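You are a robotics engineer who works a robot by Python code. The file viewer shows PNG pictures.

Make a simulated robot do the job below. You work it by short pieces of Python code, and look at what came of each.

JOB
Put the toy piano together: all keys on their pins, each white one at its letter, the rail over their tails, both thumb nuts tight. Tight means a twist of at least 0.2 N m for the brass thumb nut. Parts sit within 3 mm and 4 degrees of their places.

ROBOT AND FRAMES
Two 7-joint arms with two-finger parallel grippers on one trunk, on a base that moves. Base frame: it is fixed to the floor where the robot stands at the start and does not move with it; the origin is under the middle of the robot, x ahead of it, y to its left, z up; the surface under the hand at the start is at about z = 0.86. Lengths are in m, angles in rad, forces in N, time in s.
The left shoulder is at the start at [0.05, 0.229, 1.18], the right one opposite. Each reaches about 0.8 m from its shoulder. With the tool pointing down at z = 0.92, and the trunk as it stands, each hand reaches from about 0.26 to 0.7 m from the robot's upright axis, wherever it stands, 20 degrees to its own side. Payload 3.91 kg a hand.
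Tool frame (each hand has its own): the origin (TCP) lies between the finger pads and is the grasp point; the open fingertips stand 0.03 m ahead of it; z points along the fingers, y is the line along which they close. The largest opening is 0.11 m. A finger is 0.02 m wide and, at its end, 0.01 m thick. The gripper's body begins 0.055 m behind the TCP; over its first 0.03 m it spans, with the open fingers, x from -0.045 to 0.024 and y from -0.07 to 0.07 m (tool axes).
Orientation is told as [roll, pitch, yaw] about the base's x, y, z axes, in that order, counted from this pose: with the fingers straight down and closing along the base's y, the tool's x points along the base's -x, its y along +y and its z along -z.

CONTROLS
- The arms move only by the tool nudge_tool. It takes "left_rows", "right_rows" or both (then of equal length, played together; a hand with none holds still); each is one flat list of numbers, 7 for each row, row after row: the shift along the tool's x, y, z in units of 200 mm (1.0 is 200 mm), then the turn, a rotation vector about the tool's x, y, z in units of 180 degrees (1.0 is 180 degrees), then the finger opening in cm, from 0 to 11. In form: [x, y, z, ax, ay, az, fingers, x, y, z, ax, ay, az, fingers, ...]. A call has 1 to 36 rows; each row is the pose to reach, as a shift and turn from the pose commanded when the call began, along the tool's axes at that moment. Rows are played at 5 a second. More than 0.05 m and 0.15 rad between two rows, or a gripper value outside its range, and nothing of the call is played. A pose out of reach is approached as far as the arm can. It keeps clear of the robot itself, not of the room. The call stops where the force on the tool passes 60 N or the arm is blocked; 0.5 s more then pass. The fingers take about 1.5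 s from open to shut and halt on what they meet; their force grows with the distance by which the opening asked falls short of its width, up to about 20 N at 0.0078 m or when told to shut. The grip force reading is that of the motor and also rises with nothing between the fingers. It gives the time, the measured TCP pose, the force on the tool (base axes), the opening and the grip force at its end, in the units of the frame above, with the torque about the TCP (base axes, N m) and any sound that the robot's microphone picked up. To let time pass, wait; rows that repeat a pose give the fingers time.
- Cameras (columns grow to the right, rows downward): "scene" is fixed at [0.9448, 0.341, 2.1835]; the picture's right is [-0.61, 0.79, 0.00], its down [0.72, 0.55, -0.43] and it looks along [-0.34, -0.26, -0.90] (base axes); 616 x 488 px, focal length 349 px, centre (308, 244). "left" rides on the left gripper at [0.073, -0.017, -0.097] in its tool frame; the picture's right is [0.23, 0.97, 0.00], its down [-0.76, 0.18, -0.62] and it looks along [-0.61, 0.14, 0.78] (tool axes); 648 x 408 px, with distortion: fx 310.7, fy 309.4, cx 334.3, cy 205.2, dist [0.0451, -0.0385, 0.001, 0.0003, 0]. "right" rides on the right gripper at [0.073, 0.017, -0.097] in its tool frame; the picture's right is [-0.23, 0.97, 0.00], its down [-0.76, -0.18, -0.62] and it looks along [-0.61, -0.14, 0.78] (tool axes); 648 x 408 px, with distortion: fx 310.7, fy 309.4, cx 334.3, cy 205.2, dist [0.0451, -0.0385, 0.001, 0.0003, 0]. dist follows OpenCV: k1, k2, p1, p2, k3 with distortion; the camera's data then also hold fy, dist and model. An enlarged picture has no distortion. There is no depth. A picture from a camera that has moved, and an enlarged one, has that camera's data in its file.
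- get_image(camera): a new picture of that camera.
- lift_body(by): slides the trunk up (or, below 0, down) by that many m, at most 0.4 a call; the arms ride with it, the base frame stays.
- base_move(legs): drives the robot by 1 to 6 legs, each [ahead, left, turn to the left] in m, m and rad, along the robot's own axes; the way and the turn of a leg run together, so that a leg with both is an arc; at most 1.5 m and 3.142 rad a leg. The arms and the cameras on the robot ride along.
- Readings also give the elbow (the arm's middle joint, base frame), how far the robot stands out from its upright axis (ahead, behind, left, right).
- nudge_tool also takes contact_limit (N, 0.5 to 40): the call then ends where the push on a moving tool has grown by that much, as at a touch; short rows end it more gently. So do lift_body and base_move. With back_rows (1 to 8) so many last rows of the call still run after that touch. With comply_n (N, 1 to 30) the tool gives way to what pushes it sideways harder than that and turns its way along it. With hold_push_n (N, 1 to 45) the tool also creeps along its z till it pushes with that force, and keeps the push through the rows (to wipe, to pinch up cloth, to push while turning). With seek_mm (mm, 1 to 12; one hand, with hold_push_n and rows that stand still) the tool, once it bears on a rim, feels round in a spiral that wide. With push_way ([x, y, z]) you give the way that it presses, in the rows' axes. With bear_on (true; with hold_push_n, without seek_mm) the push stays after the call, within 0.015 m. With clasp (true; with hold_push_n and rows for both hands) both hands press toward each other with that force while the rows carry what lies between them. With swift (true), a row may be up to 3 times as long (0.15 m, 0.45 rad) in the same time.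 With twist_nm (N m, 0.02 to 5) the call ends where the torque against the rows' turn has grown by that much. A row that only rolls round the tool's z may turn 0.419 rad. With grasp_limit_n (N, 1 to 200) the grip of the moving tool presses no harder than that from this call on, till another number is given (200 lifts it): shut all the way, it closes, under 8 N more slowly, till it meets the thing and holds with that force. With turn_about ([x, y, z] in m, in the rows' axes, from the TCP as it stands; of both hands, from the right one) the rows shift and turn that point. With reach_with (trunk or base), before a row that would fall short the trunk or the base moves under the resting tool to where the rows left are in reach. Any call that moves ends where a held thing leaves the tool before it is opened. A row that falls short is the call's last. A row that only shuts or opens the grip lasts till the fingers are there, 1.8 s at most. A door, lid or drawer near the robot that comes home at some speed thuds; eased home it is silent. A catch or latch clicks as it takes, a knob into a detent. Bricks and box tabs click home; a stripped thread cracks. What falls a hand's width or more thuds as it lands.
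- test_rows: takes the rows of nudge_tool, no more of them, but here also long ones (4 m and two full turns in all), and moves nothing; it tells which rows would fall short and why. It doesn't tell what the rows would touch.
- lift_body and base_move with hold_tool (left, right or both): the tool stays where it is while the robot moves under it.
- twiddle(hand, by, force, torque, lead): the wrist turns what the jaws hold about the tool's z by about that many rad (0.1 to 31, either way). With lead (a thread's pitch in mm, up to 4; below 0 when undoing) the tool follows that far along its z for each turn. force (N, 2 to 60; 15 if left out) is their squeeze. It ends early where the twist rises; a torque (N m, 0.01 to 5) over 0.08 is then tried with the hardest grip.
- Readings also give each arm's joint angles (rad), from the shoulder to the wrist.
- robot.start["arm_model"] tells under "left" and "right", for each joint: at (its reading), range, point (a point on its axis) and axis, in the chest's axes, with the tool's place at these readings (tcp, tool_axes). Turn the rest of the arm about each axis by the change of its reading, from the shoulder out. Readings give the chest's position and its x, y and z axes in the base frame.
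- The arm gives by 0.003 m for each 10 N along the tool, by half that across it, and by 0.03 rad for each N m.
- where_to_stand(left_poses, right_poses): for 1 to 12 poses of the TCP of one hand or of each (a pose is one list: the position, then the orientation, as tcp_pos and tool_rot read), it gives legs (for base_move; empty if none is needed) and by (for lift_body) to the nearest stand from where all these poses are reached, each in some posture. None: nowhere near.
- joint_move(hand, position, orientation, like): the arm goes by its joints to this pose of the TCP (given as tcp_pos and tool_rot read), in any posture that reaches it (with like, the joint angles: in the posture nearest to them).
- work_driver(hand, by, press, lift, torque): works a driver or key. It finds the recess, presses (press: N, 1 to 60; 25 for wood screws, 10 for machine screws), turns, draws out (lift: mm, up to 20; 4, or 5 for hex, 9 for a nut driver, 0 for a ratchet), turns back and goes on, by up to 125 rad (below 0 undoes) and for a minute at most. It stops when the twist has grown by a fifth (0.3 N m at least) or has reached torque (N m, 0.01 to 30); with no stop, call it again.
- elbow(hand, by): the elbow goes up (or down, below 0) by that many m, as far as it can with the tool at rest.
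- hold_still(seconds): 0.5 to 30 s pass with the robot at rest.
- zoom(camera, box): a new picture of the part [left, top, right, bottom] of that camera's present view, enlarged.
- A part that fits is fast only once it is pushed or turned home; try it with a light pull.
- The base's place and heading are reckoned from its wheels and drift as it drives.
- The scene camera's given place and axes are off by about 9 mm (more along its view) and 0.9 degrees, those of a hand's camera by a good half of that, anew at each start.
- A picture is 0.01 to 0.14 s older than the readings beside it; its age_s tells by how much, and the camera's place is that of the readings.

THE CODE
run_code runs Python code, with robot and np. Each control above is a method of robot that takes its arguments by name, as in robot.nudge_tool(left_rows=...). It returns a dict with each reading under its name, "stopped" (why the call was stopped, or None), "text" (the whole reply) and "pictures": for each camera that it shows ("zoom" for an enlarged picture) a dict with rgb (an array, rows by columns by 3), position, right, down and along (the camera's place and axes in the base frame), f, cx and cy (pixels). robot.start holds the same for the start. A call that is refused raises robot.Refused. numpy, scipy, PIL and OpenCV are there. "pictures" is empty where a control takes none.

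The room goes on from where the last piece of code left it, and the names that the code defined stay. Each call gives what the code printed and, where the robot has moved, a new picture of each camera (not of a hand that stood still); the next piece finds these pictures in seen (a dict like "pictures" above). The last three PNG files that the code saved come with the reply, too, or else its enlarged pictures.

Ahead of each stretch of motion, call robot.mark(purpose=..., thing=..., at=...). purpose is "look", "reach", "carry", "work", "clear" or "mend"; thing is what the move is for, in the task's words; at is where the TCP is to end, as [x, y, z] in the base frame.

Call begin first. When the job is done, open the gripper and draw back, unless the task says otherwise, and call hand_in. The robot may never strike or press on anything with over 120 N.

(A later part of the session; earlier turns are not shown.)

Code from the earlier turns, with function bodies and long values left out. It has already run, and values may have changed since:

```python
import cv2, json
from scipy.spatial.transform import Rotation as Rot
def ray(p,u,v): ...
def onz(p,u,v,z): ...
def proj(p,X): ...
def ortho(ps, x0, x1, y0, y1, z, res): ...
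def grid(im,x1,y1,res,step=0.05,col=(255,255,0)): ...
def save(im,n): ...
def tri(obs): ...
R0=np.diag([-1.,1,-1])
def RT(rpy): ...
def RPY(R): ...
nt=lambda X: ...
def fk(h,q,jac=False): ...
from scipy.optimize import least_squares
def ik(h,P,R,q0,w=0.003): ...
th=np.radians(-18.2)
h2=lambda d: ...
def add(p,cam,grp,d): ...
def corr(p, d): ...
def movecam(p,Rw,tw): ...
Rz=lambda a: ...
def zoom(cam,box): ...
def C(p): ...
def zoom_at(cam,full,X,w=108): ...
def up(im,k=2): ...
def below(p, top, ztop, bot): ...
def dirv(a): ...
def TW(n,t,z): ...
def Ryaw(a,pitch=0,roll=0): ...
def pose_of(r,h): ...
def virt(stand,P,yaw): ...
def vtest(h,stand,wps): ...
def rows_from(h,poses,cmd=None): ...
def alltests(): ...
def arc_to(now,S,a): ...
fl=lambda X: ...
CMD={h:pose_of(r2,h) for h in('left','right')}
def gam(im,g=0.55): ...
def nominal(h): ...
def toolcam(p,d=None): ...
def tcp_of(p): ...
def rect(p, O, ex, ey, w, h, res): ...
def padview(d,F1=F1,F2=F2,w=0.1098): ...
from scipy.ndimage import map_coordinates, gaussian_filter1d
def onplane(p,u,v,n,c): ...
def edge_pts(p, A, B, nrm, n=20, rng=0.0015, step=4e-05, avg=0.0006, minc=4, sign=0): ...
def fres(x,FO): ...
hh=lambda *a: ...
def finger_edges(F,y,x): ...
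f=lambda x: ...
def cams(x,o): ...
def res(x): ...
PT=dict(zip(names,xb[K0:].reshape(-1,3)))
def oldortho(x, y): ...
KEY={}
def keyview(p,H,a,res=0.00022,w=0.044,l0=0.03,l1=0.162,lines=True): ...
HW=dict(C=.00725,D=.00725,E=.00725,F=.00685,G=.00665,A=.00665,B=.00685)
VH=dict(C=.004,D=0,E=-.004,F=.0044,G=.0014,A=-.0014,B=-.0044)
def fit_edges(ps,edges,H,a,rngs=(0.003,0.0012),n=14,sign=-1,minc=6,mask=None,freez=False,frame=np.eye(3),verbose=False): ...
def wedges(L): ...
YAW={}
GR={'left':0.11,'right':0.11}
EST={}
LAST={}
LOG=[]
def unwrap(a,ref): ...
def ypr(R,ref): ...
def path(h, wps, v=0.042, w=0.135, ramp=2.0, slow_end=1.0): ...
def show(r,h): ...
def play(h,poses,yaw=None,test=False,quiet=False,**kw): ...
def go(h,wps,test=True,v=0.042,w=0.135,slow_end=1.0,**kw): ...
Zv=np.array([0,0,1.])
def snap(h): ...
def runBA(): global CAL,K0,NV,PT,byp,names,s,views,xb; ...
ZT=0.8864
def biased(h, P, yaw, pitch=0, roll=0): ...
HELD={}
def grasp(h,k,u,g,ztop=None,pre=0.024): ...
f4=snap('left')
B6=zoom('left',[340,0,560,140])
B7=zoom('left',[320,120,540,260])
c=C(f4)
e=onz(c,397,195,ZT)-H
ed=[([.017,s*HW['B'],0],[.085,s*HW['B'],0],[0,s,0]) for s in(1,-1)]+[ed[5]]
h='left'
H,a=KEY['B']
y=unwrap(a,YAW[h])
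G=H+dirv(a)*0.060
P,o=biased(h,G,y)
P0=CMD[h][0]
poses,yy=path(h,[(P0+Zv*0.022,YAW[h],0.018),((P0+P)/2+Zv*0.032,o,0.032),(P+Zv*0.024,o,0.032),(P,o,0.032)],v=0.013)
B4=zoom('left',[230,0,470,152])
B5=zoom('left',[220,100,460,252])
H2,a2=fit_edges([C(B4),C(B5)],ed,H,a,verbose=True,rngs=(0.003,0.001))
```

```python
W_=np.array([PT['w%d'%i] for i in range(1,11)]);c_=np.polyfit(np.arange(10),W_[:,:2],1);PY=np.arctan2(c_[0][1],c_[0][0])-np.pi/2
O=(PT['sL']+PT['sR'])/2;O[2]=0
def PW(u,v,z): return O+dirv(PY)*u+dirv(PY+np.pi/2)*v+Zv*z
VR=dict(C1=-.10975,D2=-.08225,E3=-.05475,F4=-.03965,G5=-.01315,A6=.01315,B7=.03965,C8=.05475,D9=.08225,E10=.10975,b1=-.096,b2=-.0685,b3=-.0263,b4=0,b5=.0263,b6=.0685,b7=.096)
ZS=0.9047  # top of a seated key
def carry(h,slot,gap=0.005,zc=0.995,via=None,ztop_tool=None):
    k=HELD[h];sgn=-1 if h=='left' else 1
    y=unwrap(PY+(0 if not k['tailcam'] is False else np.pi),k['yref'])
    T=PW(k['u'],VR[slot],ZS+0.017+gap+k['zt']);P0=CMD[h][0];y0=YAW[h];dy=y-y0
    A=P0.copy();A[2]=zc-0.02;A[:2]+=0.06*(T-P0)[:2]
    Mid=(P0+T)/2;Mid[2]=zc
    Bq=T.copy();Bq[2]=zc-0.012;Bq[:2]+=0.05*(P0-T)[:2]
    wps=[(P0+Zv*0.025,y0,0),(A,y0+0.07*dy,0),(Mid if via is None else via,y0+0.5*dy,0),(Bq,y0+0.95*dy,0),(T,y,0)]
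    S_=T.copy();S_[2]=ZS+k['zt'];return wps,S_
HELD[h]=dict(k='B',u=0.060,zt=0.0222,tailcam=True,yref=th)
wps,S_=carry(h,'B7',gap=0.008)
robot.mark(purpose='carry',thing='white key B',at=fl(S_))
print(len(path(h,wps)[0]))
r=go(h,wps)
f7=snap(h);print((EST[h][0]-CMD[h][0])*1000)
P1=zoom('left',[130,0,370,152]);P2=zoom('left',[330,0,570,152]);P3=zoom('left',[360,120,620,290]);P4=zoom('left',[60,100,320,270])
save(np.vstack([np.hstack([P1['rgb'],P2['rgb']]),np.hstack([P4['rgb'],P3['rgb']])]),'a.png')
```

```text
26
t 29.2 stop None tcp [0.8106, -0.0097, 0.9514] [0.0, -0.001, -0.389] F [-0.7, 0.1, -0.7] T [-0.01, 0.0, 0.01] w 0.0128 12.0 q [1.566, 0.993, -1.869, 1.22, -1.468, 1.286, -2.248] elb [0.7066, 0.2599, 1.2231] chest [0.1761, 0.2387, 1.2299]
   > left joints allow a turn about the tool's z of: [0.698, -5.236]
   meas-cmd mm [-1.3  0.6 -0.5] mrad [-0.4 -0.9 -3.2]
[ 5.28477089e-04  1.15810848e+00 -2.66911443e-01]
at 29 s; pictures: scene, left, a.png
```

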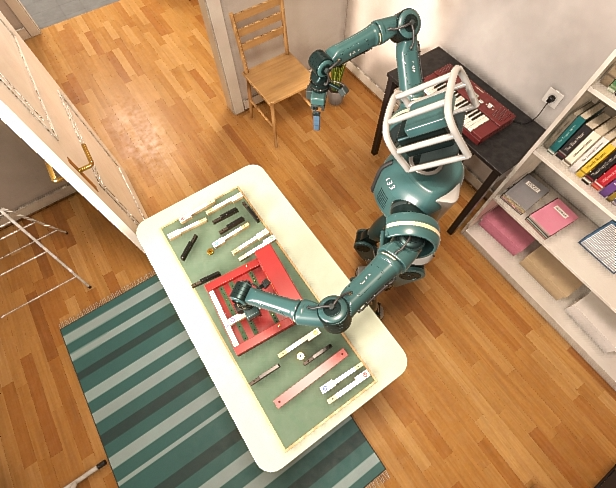

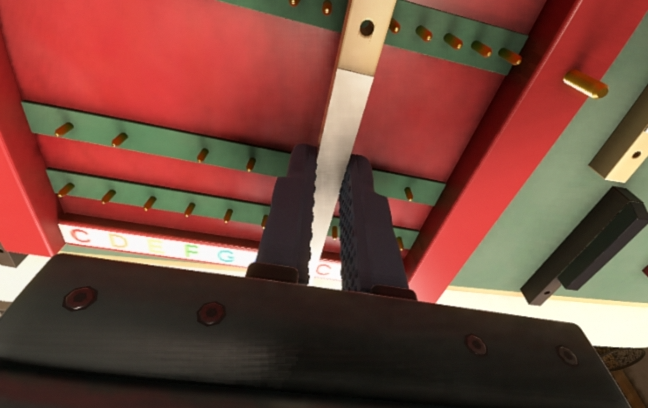

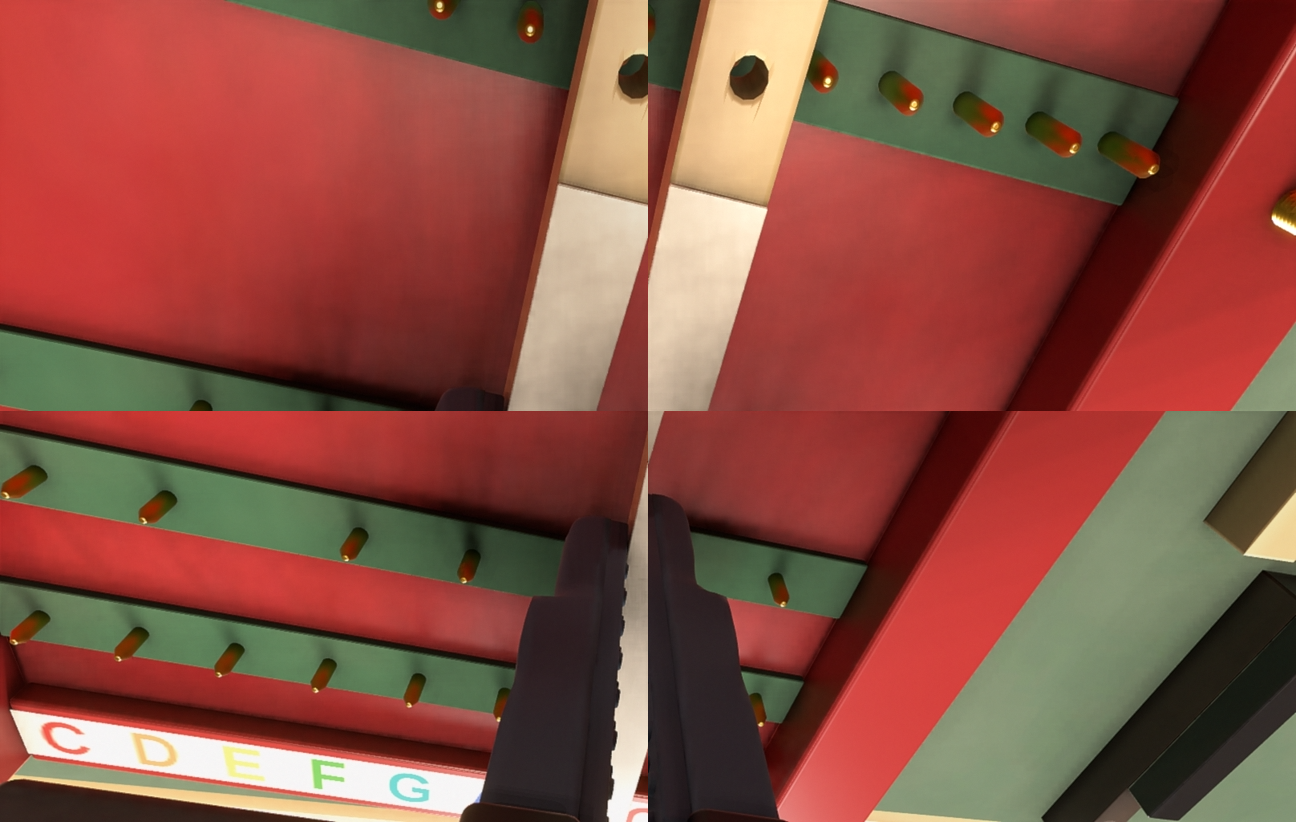

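```python
from scipy.ndimage import gaussian_filter
PIN={}
for k,v in VR.items(): PIN['r'+k]=np.array([0,v,0.9047])
for i in range(10): PIN['w%d'%(i+1)]=np.array([0.126,(i-4.5)*0.0235,0.8987])
for i in range(7): PIN['f%d'%(i+1)]=np.array([0.0838,VR['b%d'%(i+1)],0.8987])
def find_tips(p,skip=(),win=0.0025,thr=35):
    im=p['rgb'].astype(float);g=im[...,1]*0.7+im[...,2]*0.3;Hh,Ww=g.shape;out={}
    for k,X in PIN.items():
        if k in skip: continue
        Xw=PW(*X);u,v=proj(p,Xw);ppm=p['f']/np.dot(Xw-p['position'],p['along']);R=int(win*ppm)+1;m=int(0.0012*ppm)+2
        if not(m<u<Ww-m and m<v<Hh-m): continue
        x0,x1,y0,y1=max(int(u)-R-m,0),min(int(u)+R+m+1,Ww),max(int(v)-R-m,0),min(int(v)+R+m+1,Hh)
        sub=g[y0:y1,x0:x1];d=gaussian_filter(sub,0.00033*ppm)-gaussian_filter(sub,0.0011*ppm)
        yy,xx=np.mgrid[y0:y1,x0:x1];d2=np.where((xx-u)**2+(yy-v)**2<R*R,d,-1e9);i=np.unravel_index(d2.argmax(),d.shape)
        if d[i]<thr: continue
        near=(xx-xx[i])**2+(yy-yy[i])**2<(0.0009*ppm)**2;wt=np.clip(d-0.4*d[i],0,None)*near
        ring=((xx-xx[i])**2+(yy-yy[i])**2<(0.0016*ppm)**2)&~near
        if np.percentile(sub[ring],90)>0.85*sub[i]: continue
        out[k]=np.array([(wt*xx).sum(),(wt*yy).sum()])/wt.sum()
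    return out
def fit_case(ps,skip=(),verbose=True,win=0.0025,update=True,sz=0.001,sa=0.002):
    global O,PY
    obs=[(p,k,uv) for p in ps for k,uv in find_tips(p,skip,win).items()]
    def T(x,X): return O+x[:3]+Rot.from_rotvec([x[4],x[5],0]).apply(Rz(PY+x[3])@(X-[0,0,0.9]))+[0,0,0.9]
    def f(x,raw=False):
        out=[]
        for p,k,uv in obs:
            Xw=T(x,PIN[k]);e=onz(p,*uv,Xw[2])-Xw;out.append((Rz(-PY)@e)[:2])
        if raw: return np.array(out)
        return np.r_[np.ravel(out)/0.00015,x[:2]/0.004,x[2]/sz,x[3]/0.01,x[4:]/sa]
    s=least_squares(f,np.zeros(6),loss='cauchy',x_scale=0.001);x=s.x
    if verbose: print('case d',(x*1000).round(2),{o[1]:tuple((e*1000).round(2).tolist()) for o,e in zip(obs,f(x,True))})
    Rm=Rot.from_rotvec([x[4],x[5],0]).as_matrix()@Rz(PY+x[3]);t=T(x,np.zeros(3))
    return Rm,t,obs
ps=[C(p) for p in(P1,P2,P3,P4)]
Rm,tm,obs=fit_case(ps)
ims=[p['rgb'].copy() for p in ps]
for p,k,uv in obs: cv2.circle(ims[[id(q) for q in ps].index(id(p))],(int(round(uv[0])),int(round(uv[1]))),9,(0,255,255),1)
save(np.vstack([np.hstack([ims[0],ims[1]]),np.hstack([ims[3],ims[2]])]),'a.png')
K1=zoom('left',[250,0,470,140]);K2=zoom('left',[230,100,450,240])
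Ht,at=fit_edges([toolcam(K1),toolcam(K2)],ed,[0.06,0,0.0222],0.0,frame=R0,verbose=True,rngs=(0.002,0.001));print(Ht,at)
Ht,at=fit_edges([toolcam(K1),toolcam(K2)],ed,[0.06,0,0.0222],0.0,frame=R0,verbose=True,rngs=(0.002,0.001),freez=True);print(Ht,at)
save(up(K1['rgb']),'b.png')
```

```text
case d [ 1.03  0.83  0.72 -1.09  1.17 -1.63] {'rb5': (-0.41, -0.02), 'rC8': (-0.34, 0.07), 'rD9': (-0.14, -0.0), 'rE10': (0.0, -0.03), 'rb6': (-0.22, 0.22), 'rb7': (0.0, -0.17), 'w10': (0.05, -0.06), 'f7': (0.37, -0.25), 'w1': (-0.07, 0.01), 'w2': (-0.05, 0.02), 'w3': (-0.05, 0.07), 'w4': (0.02, 0.02), 'w5': (0.04, 0.04), 'w6': (0.1, -0.2), 'f2': (0.28, -0.14), 'f3': (0.36, 0.09), 'f4': (0.34, 0.07)}
[(0, 5, 0.02), (1, 5, 0.01), (2, 14, 0.0), (0, 12, 0.01), (1, 7, -0.0)] grow -0.02
[ 0.06009966 -0.00015771  0.0222    ] 0.004117042580291195
[(0, 5, 0.02), (1, 5, 0.01), (2, 14, 0.0), (0, 12, 0.01), (1, 7, -0.0)] grow -0.01
[ 0.06004572 -0.00013481  0.02237587] 0.004132972276148319
at 29 s; pictures: a.png, b.png
```

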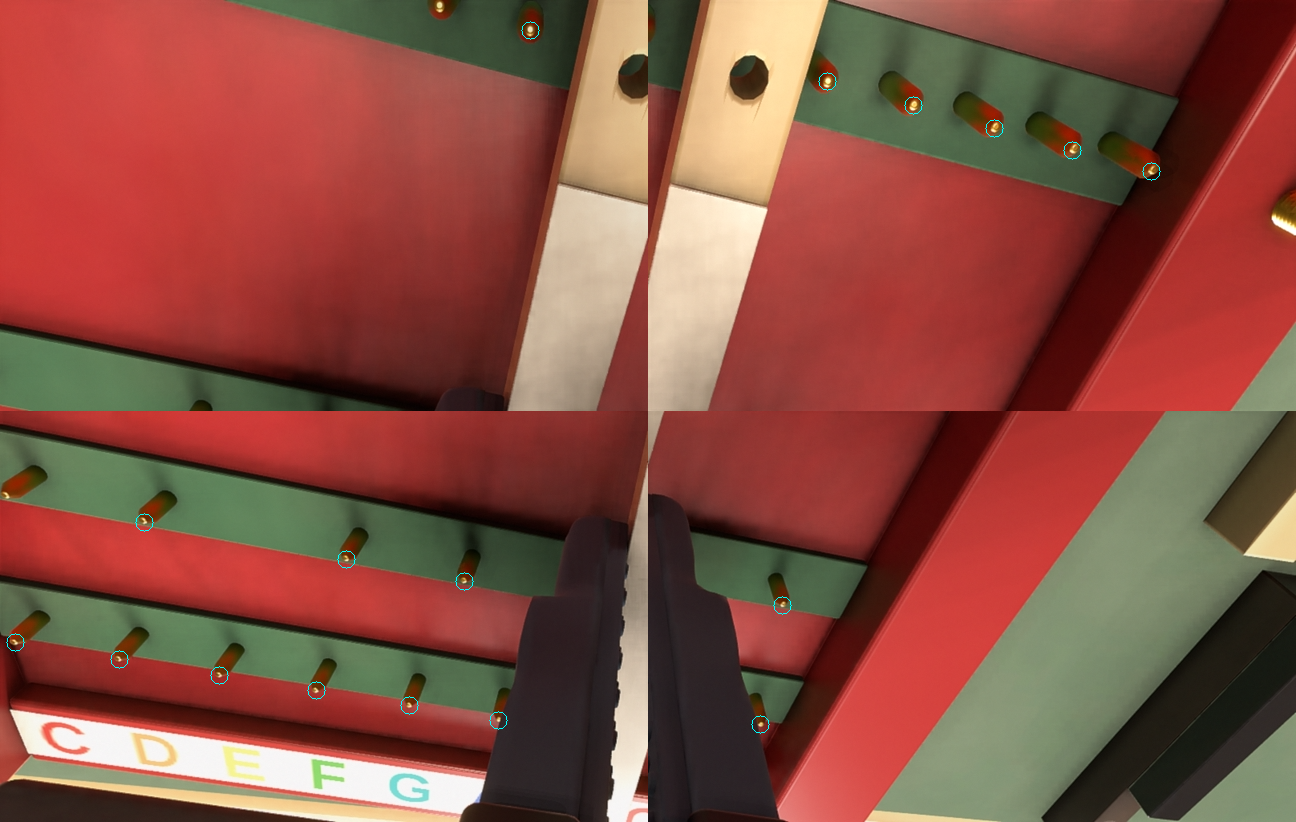

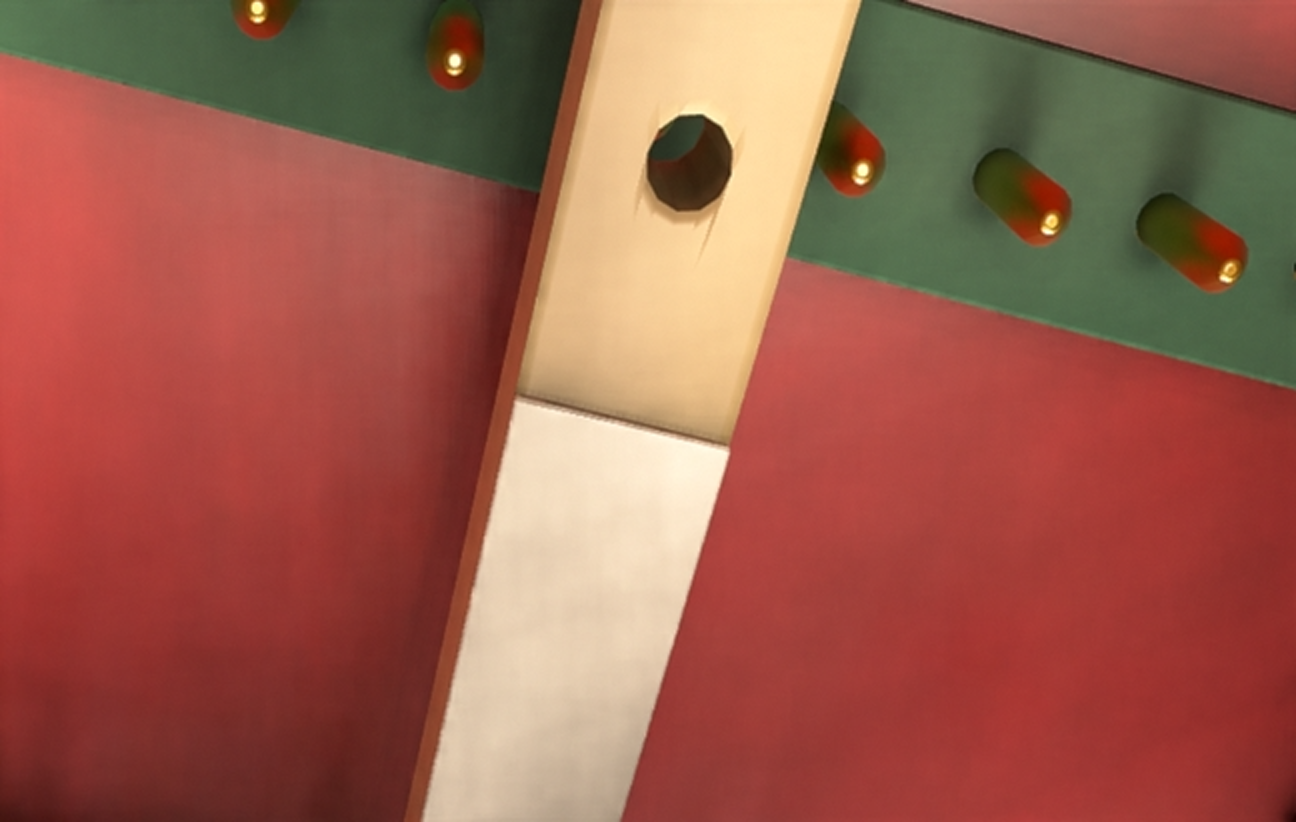

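```python
for i in range(7): PIN['f%d'%(i+1)][0]=0.084
Rm,tm,obs=fit_case(ps)
k1=toolcam(K1)
for z in(0.0222,0.023,0.0235): print('hole',z,onz(k1,344.3,81.3,z).round(5),'wood edge',onz(k1,299.5,2,z).round(5),onz(k1,429.5,2,z).round(5))
print('hole d',np.linalg.norm(onz(k1,323,81,0.023)-onz(k1,366,81,0.023)))
print('key bottom',[ (z,onz(k1,250,179,z).round(5)) for z in(0.038,0.039,0.040)])
# pin bases give the felt
p2=C(P2)
for nm,b in(('rD9',(968-648,107)),('rE10',(1113-648,147)),('rb7',(1040-648,127))):
    X=Rm@PIN[nm]+tm;zs=np.arange(0.88,0.9,0.0001);uv=proj(p2,np.c_[np.tile(X[:2],(len(zs),1)),zs]);e=np.linalg.norm(uv-b,axis=1);print(nm,X[2].round(4),zs[e.argmin()].round(4),e.min().round(1))
def place_delta(h,p,Rm,tm,slot,Ht,at,dv=0,du=0):
    P,R=tcp_of(p);Rk=R@R0@Rz(at);Pk=P+R@Ht
    loc=Rm.T@(Pk-tm);rv=Rot.from_matrix(Rm.T@Rk).as_rotvec()
    print('key vs pins: du %.2f dv %.2f top z %.4f'%(loc[0]*1e3,(loc[1]-VR[slot])*1e3,loc[2]),'rot mrad',(rv*1e3).round(1))
    return loc,Rk,P,R
place_delta(h,f7,Rm,tm,'B7',np.array([0.0601,-0.00016,0.0222]),0.0041)
```

```text
case d [ 1.04  0.81  0.75 -1.06  1.32 -1.45] {'rb5': (-0.42, -0.02), 'rC8': (-0.36, 0.07), 'rD9': (-0.15, -0.01), 'rE10': (-0.01, -0.04), 'rb6': (-0.23, 0.22), 'rb7': (-0.01, -0.18), 'w10': (0.03, -0.06), 'f7': (0.15, -0.25), 'w1': (-0.08, 0.01), 'w2': (-0.05, 0.02), 'w3': (-0.06, 0.07), 'w4': (0.01, 0.02), 'w5': (0.03, 0.04), 'w6': (0.09, -0.2), 'f2': (0.06, -0.13), 'f3': (0.15, 0.1), 'f4': (0.13, 0.08)}
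hole 0.0222 [ 0.06053 -0.00028  0.0222 ] wood edge [ 0.06669 -0.00721  0.0222 ] [0.06989 0.00653 0.0222 ]
hole 0.023 [ 0.06043 -0.00017  0.023  ] wood edge [ 0.06662 -0.00716  0.023  ] [0.06985 0.00668 0.023  ]
hole 0.0235 [ 0.06036 -0.00011  0.0235 ] wood edge [ 0.06658 -0.00712  0.0235 ] [0.06983 0.00677 0.0235 ]
hole d 0.00491955359974804
key bottom [(0.038, array([ 0.04427, -0.00733,  0.038  ])), (0.039, array([ 0.04403, -0.00726,  0.039  ])), (0.04, array([ 0.0438, -0.0072,  0.04  ]))]
rD9 0.9056 0.8912 2.9
rE10 0.9056 0.8911 1.9
rb7 0.9056 0.8906 1.8
key vs pins: du -0.90 dv 0.45 top z 0.9287 rot mrad [0.2 1.2 1. ]
at 29 s; pictures: none, as the robot has not moved
```

```python
def wedges(L,part='all'):
    hw=HW[L];vh=VH[L];h=0.01125
    e=[([.018,hw,0],[.097,hw,0],[0,1,0]),([.018,-hw,0],[.097,-hw,0],[0,-1,0]),
            ([.105,vh+h,0],[.148,vh+h,0],[0,1,0]),([.105,vh-h,0],[.148,vh-h,0],[0,-1,0]),
            ([.1522,vh-h+.003,0],[.1522,vh+h-.003,0],[1,0,0]),([.0143,-hw+.002,0],[.0143,hw-.002,0],[-1,0,0])]
    return e
def lower(h,p,Rm,tm,slot,Ht,at,zend,dv=0,du=0,dyaw=0,step=0.003,zfix=None,limit=3,dry=False):
    loc,Rk,P,R=place_delta(h,p,Rm,tm,slot,Ht,at)
    rv=Rot.from_matrix(Rm.T@Rk).as_rotvec();dR=Rm@Rz(dyaw-rv[2])@Rm.T   # correct the yaw only
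    def cmd(z,f):
        D=Rot.from_rotvec(Rot.from_matrix(dR).as_rotvec()*f).as_matrix()
        tgt=loc+f*(np.array([du,VR[slot]+dv,loc[2]])-loc);tgt[2]=z
        Pn=Rm@tgt+tm-D@R@Ht
        return (CMD[h][0]+(Pn-P),D@CMD[h][1],GR[h])
    z1=loc[2]-0.002 if zfix is None else zfix
    poses=[cmd((loc[2]+z1)/2,0.7),cmd(z1,1)];n=max(int(np.ceil((z1-zend)/step)),1)
    poses+=[cmd(z,1) for z in np.linspace(z1,zend,n+1)[1:]]
    if dry: return poses
    return play(h,poses,contact_limit=limit)
Ht=np.array([0.0602,-0.00016,0.0222]);at=0.0041
r=lower(h,f7,Rm,tm,'B7',Ht,at,0.9045)
f8=snap(h)
def case_zooms(h):
    b={'left':[[130,0,370,152],[330,0,570,152],[360,100,620,270],[40,80,300,250]],'right':[[100,0,340,152],[300,0,540,152],[370,80,630,250],[50,100,310,270]]}[h]
    return [zoom(h,x) for x in b]
PS=case_zooms(h);Rm2,tm2,obs=fit_case([C(p) for p in PS],skip=('rB7','w7'))
K1=zoom('left',[250,0,470,140]);K2=zoom('left',[230,100,450,240])
ed=[([.018,s*HW['B'],0],[.085,s*HW['B'],0],[0,s,0]) for s in(1,-1)]+[wedges('B')[5]]
Ht2,at2=fit_edges([toolcam(K1),toolcam(K2)],ed,Ht,at,frame=R0,verbose=True,rngs=(0.002,0.001));print(Ht2,at2)
place_delta(h,f8,Rm2,tm2,'B7',Ht2,at2);save(up(K1['rgb']),'b.png')
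```

```text
key vs pins: du -1.00 dv 0.45 top z 0.9287 rot mrad [0.2 1.2 1. ]
t 31.9 stop stopped in row 10 (left hand): the force on the tool changed by as much as was asked; the commanded pose now lies on the row's line, as far along as the tool got tcp [0.8119, -0.011, 0.9298] [0.002, -0.003, -0.388] F [-0.2, 0.5, -0.6] T [0.02, -0.02, 0.01] w 0.0128 12.0 q [1.518, 0.972, -1.868, 1.183, -1.468, 1.244, -2.258] elb [0.7075, 0.2569, 1.2169] chest [0.1762, 0.2387, 1.2299]
   > left joints allow a turn about the tool's z of: [0.698, -5.236]
   > stopped in row 10 (left hand): the force on the tool changed by as much as was asked; the commanded pose now lies on the row's line, as far along as the tool got
   meas-cmd mm [0. 0. 0.] mrad [0. 0. 0.]
case d [ 0.86  0.04  0.14 -0.39 -0.2  -1.82] {'rb5': (-0.37, -0.02), 'rC8': (-0.33, 0.04), 'rD9': (-0.05, -0.01), 'rE10': (0.06, -0.05), 'rb6': (-0.22, 0.19), 'rb7': (0.01, -0.19), 'f7': (0.13, -0.19), 'w2': (-0.03, 0.03), 'w3': (-0.03, 0.03), 'w4': (0.03, 0.03), 'w5': (0.08, -0.01), 'f2': (-0.07, -0.15), 'f3': (0.05, 0.08), 'f4': (0.14, 0.05)}
[(0, 5, 0.02), (1, 5, 0.02), (2, 14, 0.0), (0, 12, 0.0), (1, 7, -0.01)] grow -0.0
[0.06024102 0.00012488 0.0222    ] -0.0007578603080355187
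key vs pins: du 0.48 dv -0.21 top z 0.9075 rot mrad [ 1.1  0.1 -1.7]
at 32 s; pictures: scene, left, b.png
```

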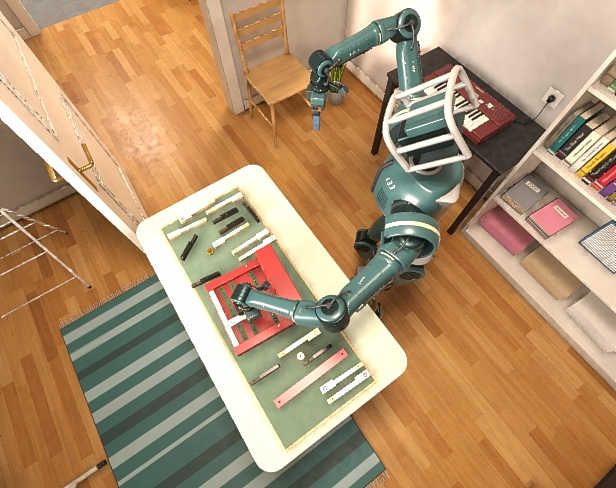

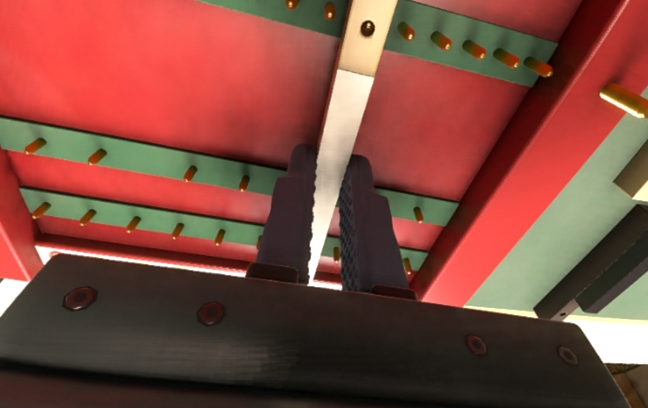

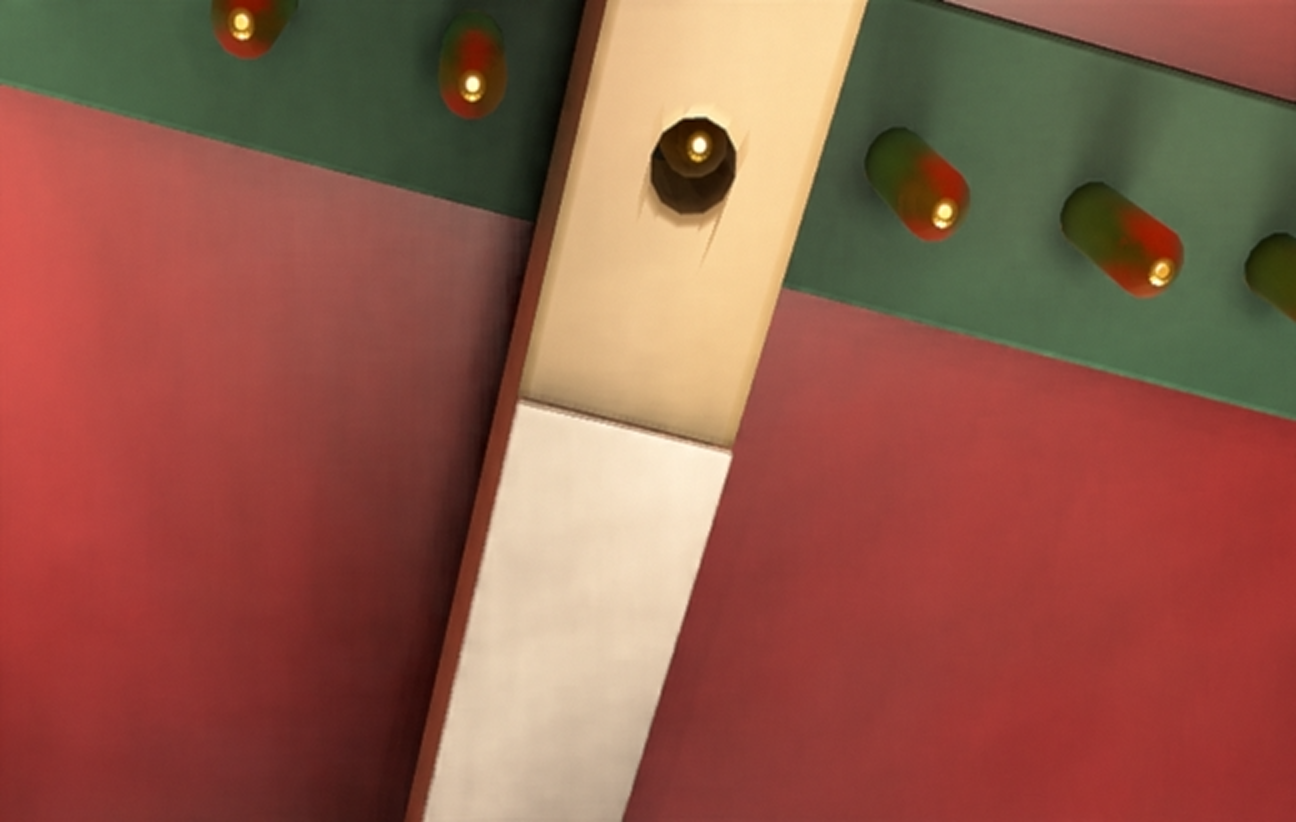

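```python
def play(h,poses,yaw=None,test=False,quiet=False,**kw):
    rows=rows_from(h,poses);start=CMD[h]
    if test:
        t=robot.test_rows(**{h+'_rows':rows})['text']
        if 'every row' not in t: print('NOT PLAYED:',t);return None
    r=robot.nudge_tool(**{h+'_rows':rows},**kw);LAST[h]=r;GR[h]=poses[-1][2]
    p=robot.get_image(camera=h)['pictures'][h];p['cam']=h;FULL[h]=p
    P,R=pose_of(r,h);P2,R2=tcp_of(p);P=0.75*P2+0.25*P;R=Rot.from_matrix([R,R2]).mean().as_matrix();EST[h]=(P,R)
    if not r['stopped']: CMD[h]=(poses[-1][0].copy(),poses[-1][1].copy())
    elif "row's line" in r['stopped']:
        pts=[start]+[q[:2] for q in poses];best=None
        for A,B in zip(pts[:-1],pts[1:]):
            d=B[0]-A[0];f=np.clip((P-A[0])@d/(d@d+1e-12),0,1);X=A[0]+f*d
            if best is None or np.linalg.norm(X-P)<best[0]: best=(np.linalg.norm(X-P),X,B[1])
        CMD[h]=(best[1],best[2].copy())
    else: CMD[h]=EST[h]
    YAW[h]=ypr(CMD[h][1],YAW[h] if yaw is None else yaw)[0]
    if not quiet: show(r,h);print('   meas-cmd mm',((P-CMD[h][0])*1000).round(1),'mrad',(Rot.from_matrix(R@CMD[h][1].T).as_rotvec()*1000).round(1))
    LOG.append((h,r['time_s'],CMD[h],EST[h]));return r
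def show(r,h):
    print('t',r['time_s'],'tcp',r[h+'_tcp_pos'],r[h+'_tool_rot'],'F',r[h+'_ft_force'],'T',r[h+'_wrist_torque'],'w',r[h+'_width'],r[h+'_grasp_force'],'q',r[h+'_joint angles'],'elb',r[h+'_elbow'],'chest',r['chest position'])
    for l in r['text'].split('\n'):
        if 'joints allow' in l: continue
        if not any(l.startswith(k) for k in('time_s','left_t','right_t','left_f','right_f','left_w','right_w','left_g','right_g','left_j','right_j','left_e','right_e','trunk travel','robot x','stands out','chest','stops so far',('right' if h=='left' else 'left')+'_mean')): print('   >',l)
FULL={}
def key_zooms(h): return [zoom(h,b) for b in ({'left':[[250,0,470,140],[230,100,450,240]],'right':[[180,0,400,140],[210,100,430,240]]}[h])]
def tail_edges(L): return [([.018,s*HW[L],0],[.085,s*HW[L],0],[0,s,0]) for s in(1,-1)]+[wedges(L)[5]]
robot.mark(purpose='clear',thing='white key B',at=fl(CMD[h][0]))
r=play(h,[(CMD[h][0],CMD[h][1],0.019)])
KZ=key_zooms(h)
for fz in(False,True):
    Ht2,at2=fit_edges([toolcam(p) for p in KZ],tail_edges('B'),Ht,at,frame=R0,verbose=True,rngs=(0.002,0.001),freez=fz);print(Ht2,at2)
save(up(KZ[0]['rgb']),'b.png')
```

```text
t 32.5 tcp [0.8142, -0.0121, 0.9301] [0.002, -0.003, -0.388] F [0.5, 0.5, -0.4] T [0.02, 0.0, 0.01] w 0.019 0.1 q [1.517, 0.969, -1.868, 1.176, -1.466, 1.246, -2.262] elb [0.7103, 0.2528, 1.2156] chest [0.1762, 0.2387, 1.2299]
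   > left_mean force: [-0.42, 0.65, 0.01]
   meas-cmd mm [ 1.4 -1.8  0.1] mrad [-0.3  0.3  0.2]
[(0, 5, 0.01), (1, 5, 0.01), (0, 12, 0.0), (1, 12, -0.01)] grow -0.19
[0.06020022 0.0002765  0.0222    ] 0.000510438152630185
[(0, 5, 0.02), (1, 5, 0.01), (0, 12, -0.01), (1, 12, -0.01)] grow -0.03
[0.06020055 0.00066183 0.02506555] 0.0006782149613092308
at 33 s; pictures: scene, left, b.png
```

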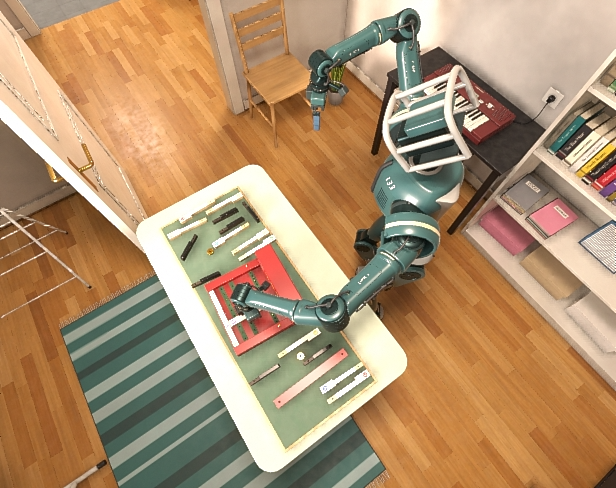

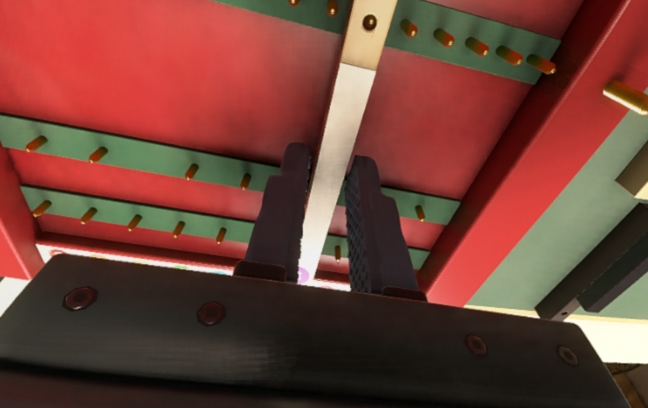

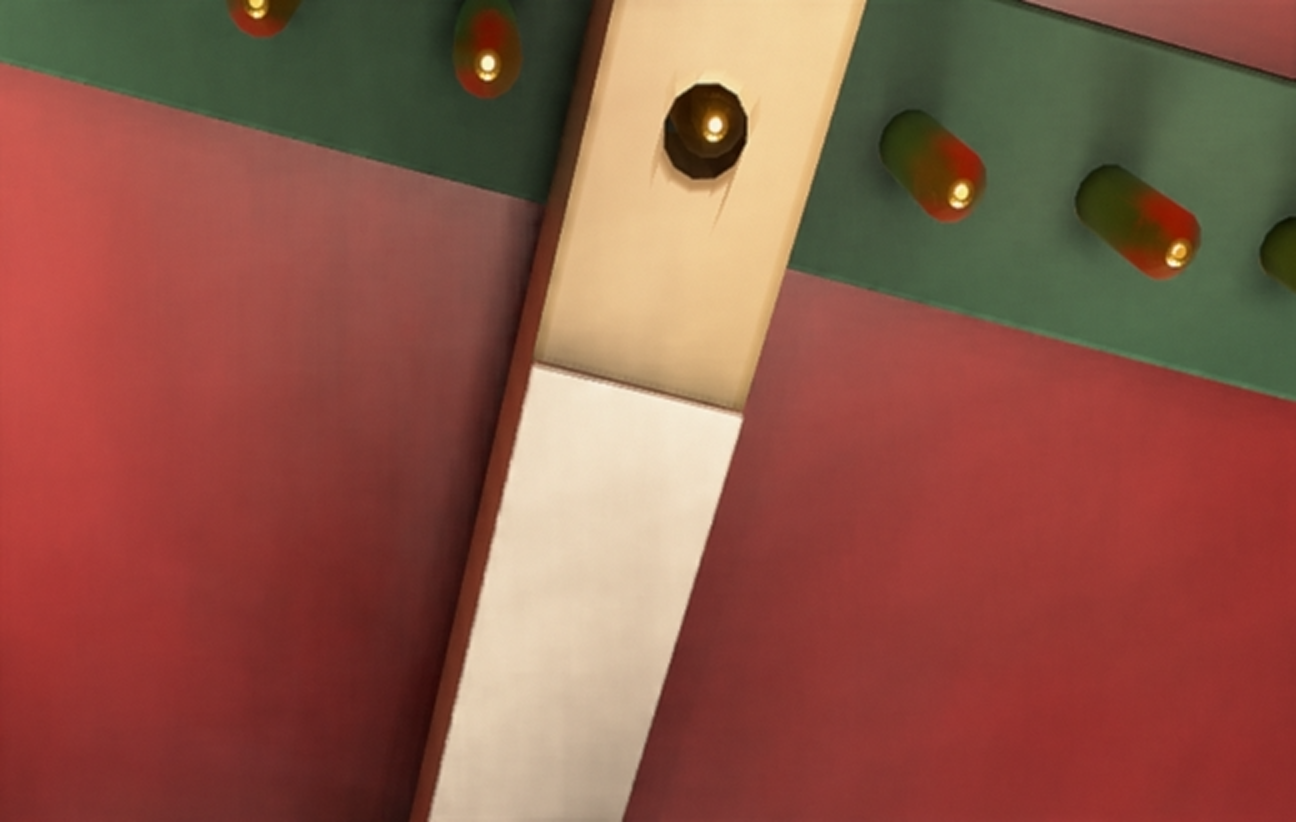

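```python
PS=case_zooms(h);Rm3,tm3,obs=fit_case([C(p) for p in PS],skip=('rB7','w7'))
def fit_hole(p,X,z_axis_n=None,r=0.0025,frame=np.eye(3)):
    # centre of a dark round hole near X, in the plane through X
    X=np.array(X,float)
    for rng in(0.0018,0.0008):
        pts=[]
        for t in np.linspace(0,2*np.pi,24,endpoint=False):
            n=frame@dirv(t);e=frame@dirv(t+np.pi/2);A=X+n*r
            uv=edge_pts(p,A,A+e*1e-5,n,n=1,rng=rng,step=0.00004,avg=0.0002,sign=1,minc=2)
            if len(uv): pts.append(onplane(p,uv[:,0],uv[:,1],frame[:,2],X@frame[:,2])[0])
        if len(pts)<8: return None
        pts=np.array(pts);s=least_squares(lambda x:(np.linalg.norm(pts-(X+frame[:,:2]@x[:2]),axis=1)-x[2])/0.0001,[0,0,r],loss='cauchy',x_scale=0.001)
        X=X+frame[:,:2]@s.x[:2];rr=s.x[2]
    return X,rr,len(pts)
Ht2,at2=fit_edges([toolcam(p) for p in KZ],tail_edges('B'),[0.0612,0.0006,0.025],0,frame=R0,verbose=True,rngs=(0.002,0.001),freez=True);print(Ht2,at2)
place_delta(h,FULL[h],Rm3,tm3,'B7',Ht2,at2)
print(fit_hole(toolcam(KZ[0]),Ht2+[0,0,0.001]))
keep=CMD[h];CMD[h]=LOG[-3][2];ps_=lower(h,f7,Rm,tm,'B7',Ht,at,0.9045,dry=True)
cm=ps_[-1][0].copy();cm[2]=keep[0][2];print('true cmd',cm,'meas-cmd',(EST[h][0]-cm)*1e3,(Rot.from_matrix(EST[h][1]@ps_[-1][1].T).as_rotvec()*1000).round(1))
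CMD[h]=(cm,ps_[-1][1]);YAW[h]=ypr(CMD[h][1],YAW[h])[0]
```

```text
case d [ 0.99 -0.98 -0.04 -0.3  -0.15 -2.13] {'rb5': (-0.28, -0.01), 'rC8': (-0.25, 0.04), 'rD9': (-0.03, -0.01), 'rE10': (0.06, -0.07), 'rb6': (-0.17, 0.18), 'rb7': (0.05, -0.19), 'f7': (0.15, -0.25), 'w2': (-0.05, 0.04), 'w3': (-0.02, 0.03), 'w4': (0.01, 0.02), 'w5': (0.11, 0.0), 'f2': (-0.06, -0.14), 'f3': (0.09, 0.09), 'f4': (0.17, 0.04)}
[(0, 5, 0.02), (1, 6, 0.01), (2, 14, 0.0), (0, 12, -0.01), (1, 11, -0.01)] grow -0.01
[0.06169691 0.00072646 0.02552512] 0.0005655346832948451
key vs pins: du 0.23 dv -0.23 top z 0.9044 rot mrad [ 0.2  0.8 -0.1]
(array([0.06172619, 0.00072746, 0.02652512]), np.float64(0.002446196979801767), 24)
key vs pins: du -1.00 dv 0.45 top z 0.9287 rot mrad [0.2 1.2 1. ]
true cmd [ 0.81262367 -0.01109067  0.92991198] meas-cmd [ 1.58621632 -1.63472302  0.11646822] [ 0.5 -2.5 -0.6]
at 33 s; pictures: 140_zoom.png, 141_zoom.png, 142_zoom.png
```

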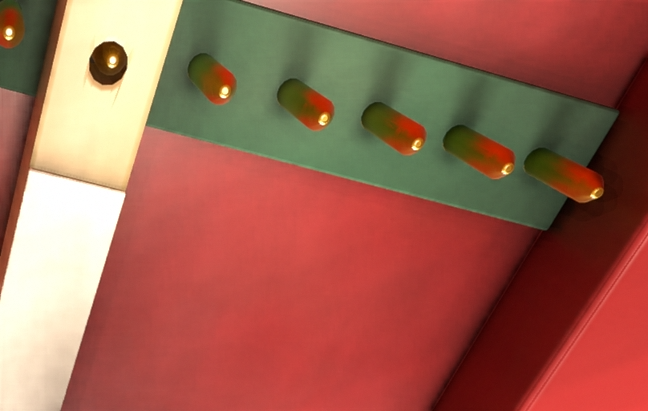

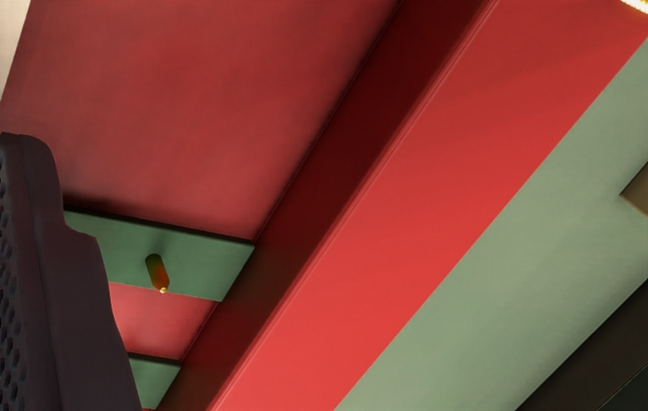

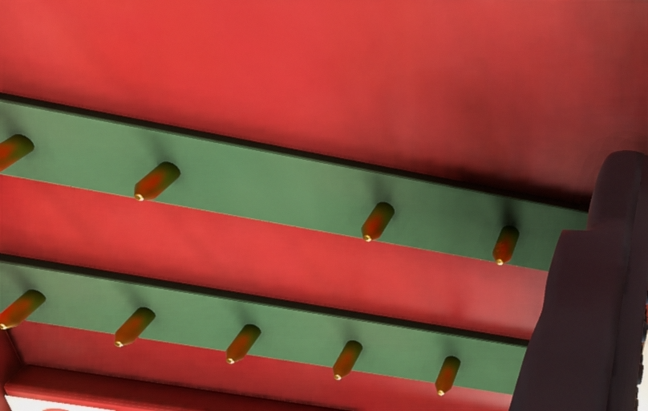

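```python
ZS=0.9044
O=O+np.array([0.001,0.0,0])
def reach(h,k,u,g,op=0.026,ztop=None,zc=0.985,yref=None,thing=None,mark=True,rise=0.028,dz=0.0):
    H,a=KEY[k];zt=ZT if ztop is None else ztop
    yref=th+(np.pi if h=='left' else -np.pi) if yref is None else yref
    y=min((unwrap(a,yref),unwrap(a+np.pi,yref)),key=lambda t:abs(t-yref))
    G=H+dirv(a)*u;G[2]=zt+0.03-g+dz;P0=CMD[h][0];y0=YAW[h];dy=y-y0
    A=P0+0.07*(G-P0);A[2]=max(zc-0.012,P0[2]+rise+0.005);M=(P0+G)/2;M[2]=zc;Bq=G+0.06*(P0-G);Bq[2]=zc-0.018
    wps=[(P0+Zv*rise,y0,GR[h]),(A,y0+0.07*dy,GR[h]),(M,y0+0.5*dy,op),(Bq,y0+0.94*dy,op),(G+Zv*0.03,y,op),(G,y,op)]
    HELD[h]=dict(k=k,u=u,g=g,tailcam=abs(unwrap(y-a,0))<1,zt=0.03-g)
    if mark: robot.mark(purpose='reach',thing=thing or k,at=fl(G))
    return wps
def in_hand(h,L=None,Ht=None,at=0.0,freez=True,rngs=(0.004,0.002,0.001),view=True,KZ=None):
    k=HELD[h];L=L or k['k'][0];KZ=KZ or key_zooms(h);tc=k['tailcam']
    if Ht is None: Ht=np.array([k['u']*(1 if tc else -1),0,k['zt']])
    e=tail_edges(L) if tc else wedges(L)[:5]
    Ht,a=fit_edges([toolcam(p) for p in KZ],e,Ht,at+(0 if tc else np.pi),frame=R0,verbose=True,rngs=rngs,freez=freez)
    print('in hand',(Ht*1e3).round(2),'mrad',round(unwrap(a-(0 if tc else np.pi),0)*1e3,1))
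    if view: save(np.hstack([p['rgb'] for p in KZ]),'k.png')
    return Ht,a
wps=reach(h,'C8',0.058,0.0055,thing='white key C')
r=go(h,wps,slow_end=4)
Ht,at=in_hand(h);print('top by readings',(EST[h][1].T@(KEY['C8'][0]-EST[h][0])*1e3).round(2))
```

```text
t 38.9 tcp [0.8098, 0.41, 0.9106] [0.003, -0.005, 2.796] F [0.1, -0.1, -0.2] T [0.04, 0.02, -0.01] w 0.0256 0.1 q [1.744, 2.135, -2.047, 1.656, -1.693, 1.253, 0.291] elb [0.5718, 0.5622, 1.1982] chest [0.1769, 0.2379, 1.2314]
   meas-cmd mm [-0.1 -3.1 -0.9] mrad [-1.5  4.   0.5]
[(0, 4, -0.02), (1, 5, -0.78), (2, 14, -0.0), (0, 13, 0.01), (1, 12, 0.03)] grow 0.0
in hand [59.82 -3.56 16.69] mrad 0.2
top by readings [57.11 -2.95 23.45]
at 39 s; pictures: scene, left, k.png
```

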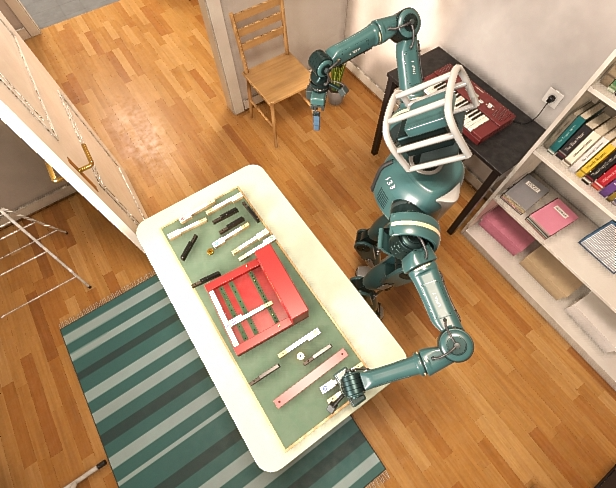

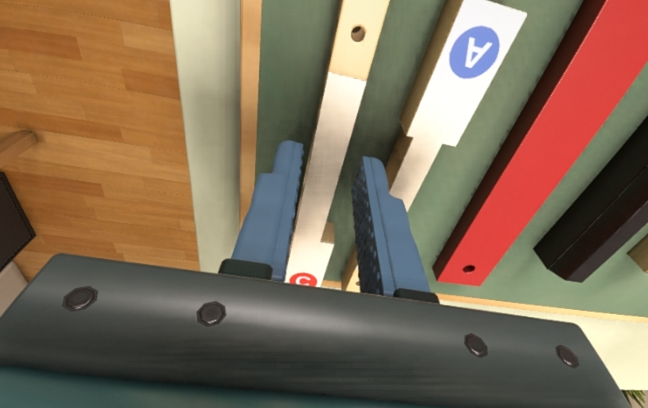

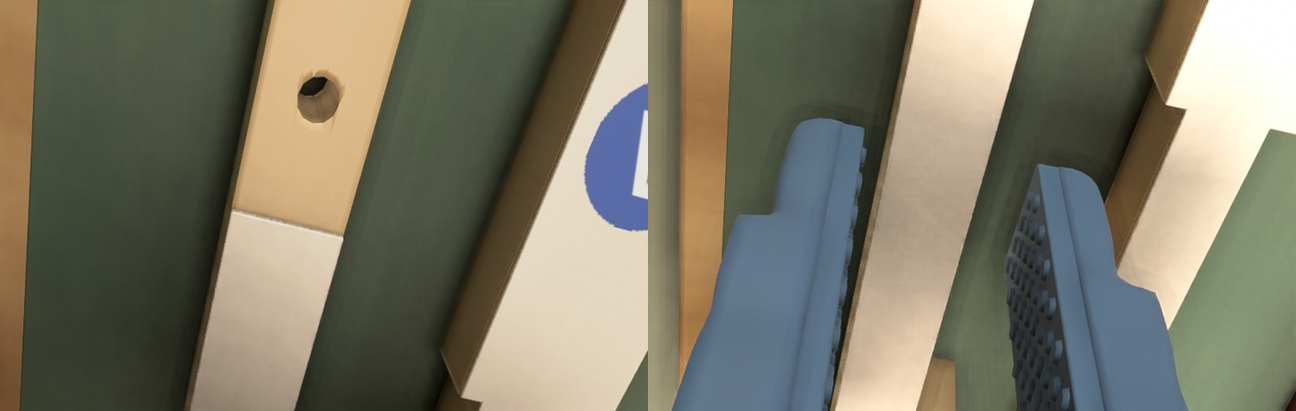

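```python
def edge_pts(p,A,B,nrm,n=20,rng=0.0015,step=0.00004,avg=0.0006,minc=4,sign=0,first=None):
    A,B,nrm=map(np.array,(A,B,nrm));e=(B-A)/np.linalg.norm(B-A);s=np.arange(-rng,rng,step);out=[]
    if '_f' not in p: p['_f']=p['rgb'].astype(np.float32)
    im=p['_f'];H,W=im.shape[:2]
    first=(sign==-1) if first is None else first
    for f in np.linspace(0,1,n):
        X=A+(B-A)*f+s[:,None,None]*nrm+np.linspace(-avg,avg,7)[None,:,None]*e
        uv=proj(p,X).astype(np.float32)
        if uv[...,0].min()<1 or uv[...,1].min()<1 or uv[...,0].max()>W-2 or uv[...,1].max()>H-2: continue
        pr=cv2.remap(im,uv[...,0],uv[...,1],cv2.INTER_LINEAR).mean(1).astype(float)
        pxs=np.linalg.norm(uv[-1,3]-uv[0,3])/len(s)
        gv=gaussian_filter1d(pr,max(1.0/pxs,0.8),axis=0,order=1,mode='nearest')/pxs
        g=np.linalg.norm(gv,axis=1)
        if sign: g=g*(np.sign(gv.sum(1))==sign)
        i=g.argmax()
        if first:
            c=np.where((g[1:-1]>g[:-2])&(g[1:-1]>=g[2:])&(g[1:-1]>max(minc,0.33*g[i])))[0]
            if len(c): i=c[0]+1
        if g[i]<minc or i in(0,len(s)-1): continue
        di=np.clip(0.5*(g[i-1]-g[i+1])/(g[i-1]-2*g[i]+g[i+1]-1e-9),-1,1)
        out.append(proj(p,A+(B-A)*f+(s[i]+di*step)*nrm))
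    return np.array(out).reshape(-1,2)
KZ=key_zooms(h)
Ht,at=in_hand(h,KZ=KZ,Ht=[0.057,-0.003,0.0235],rngs=(0.002,0.001),view=False)
save(keyview(toolcam(KZ[1]),np.zeros(3),0),'x.png') if False else None
im=[rect(toolcam(p),[0.075,-0.025,Ht[2]],[0,1,0],[-1,0,0],0.05,0.15,0.00018) for p in KZ]
save(np.hstack(im),'a.png')
```

```text
[(0, 4, 0.02), (1, 5, 0.03), (2, 14, -0.0), (0, 13, -0.01), (1, 12, 0.01)] grow -0.0
in hand [57.97 -2.45 23.58] mrad 2.2
at 39 s; pictures: a.png
```

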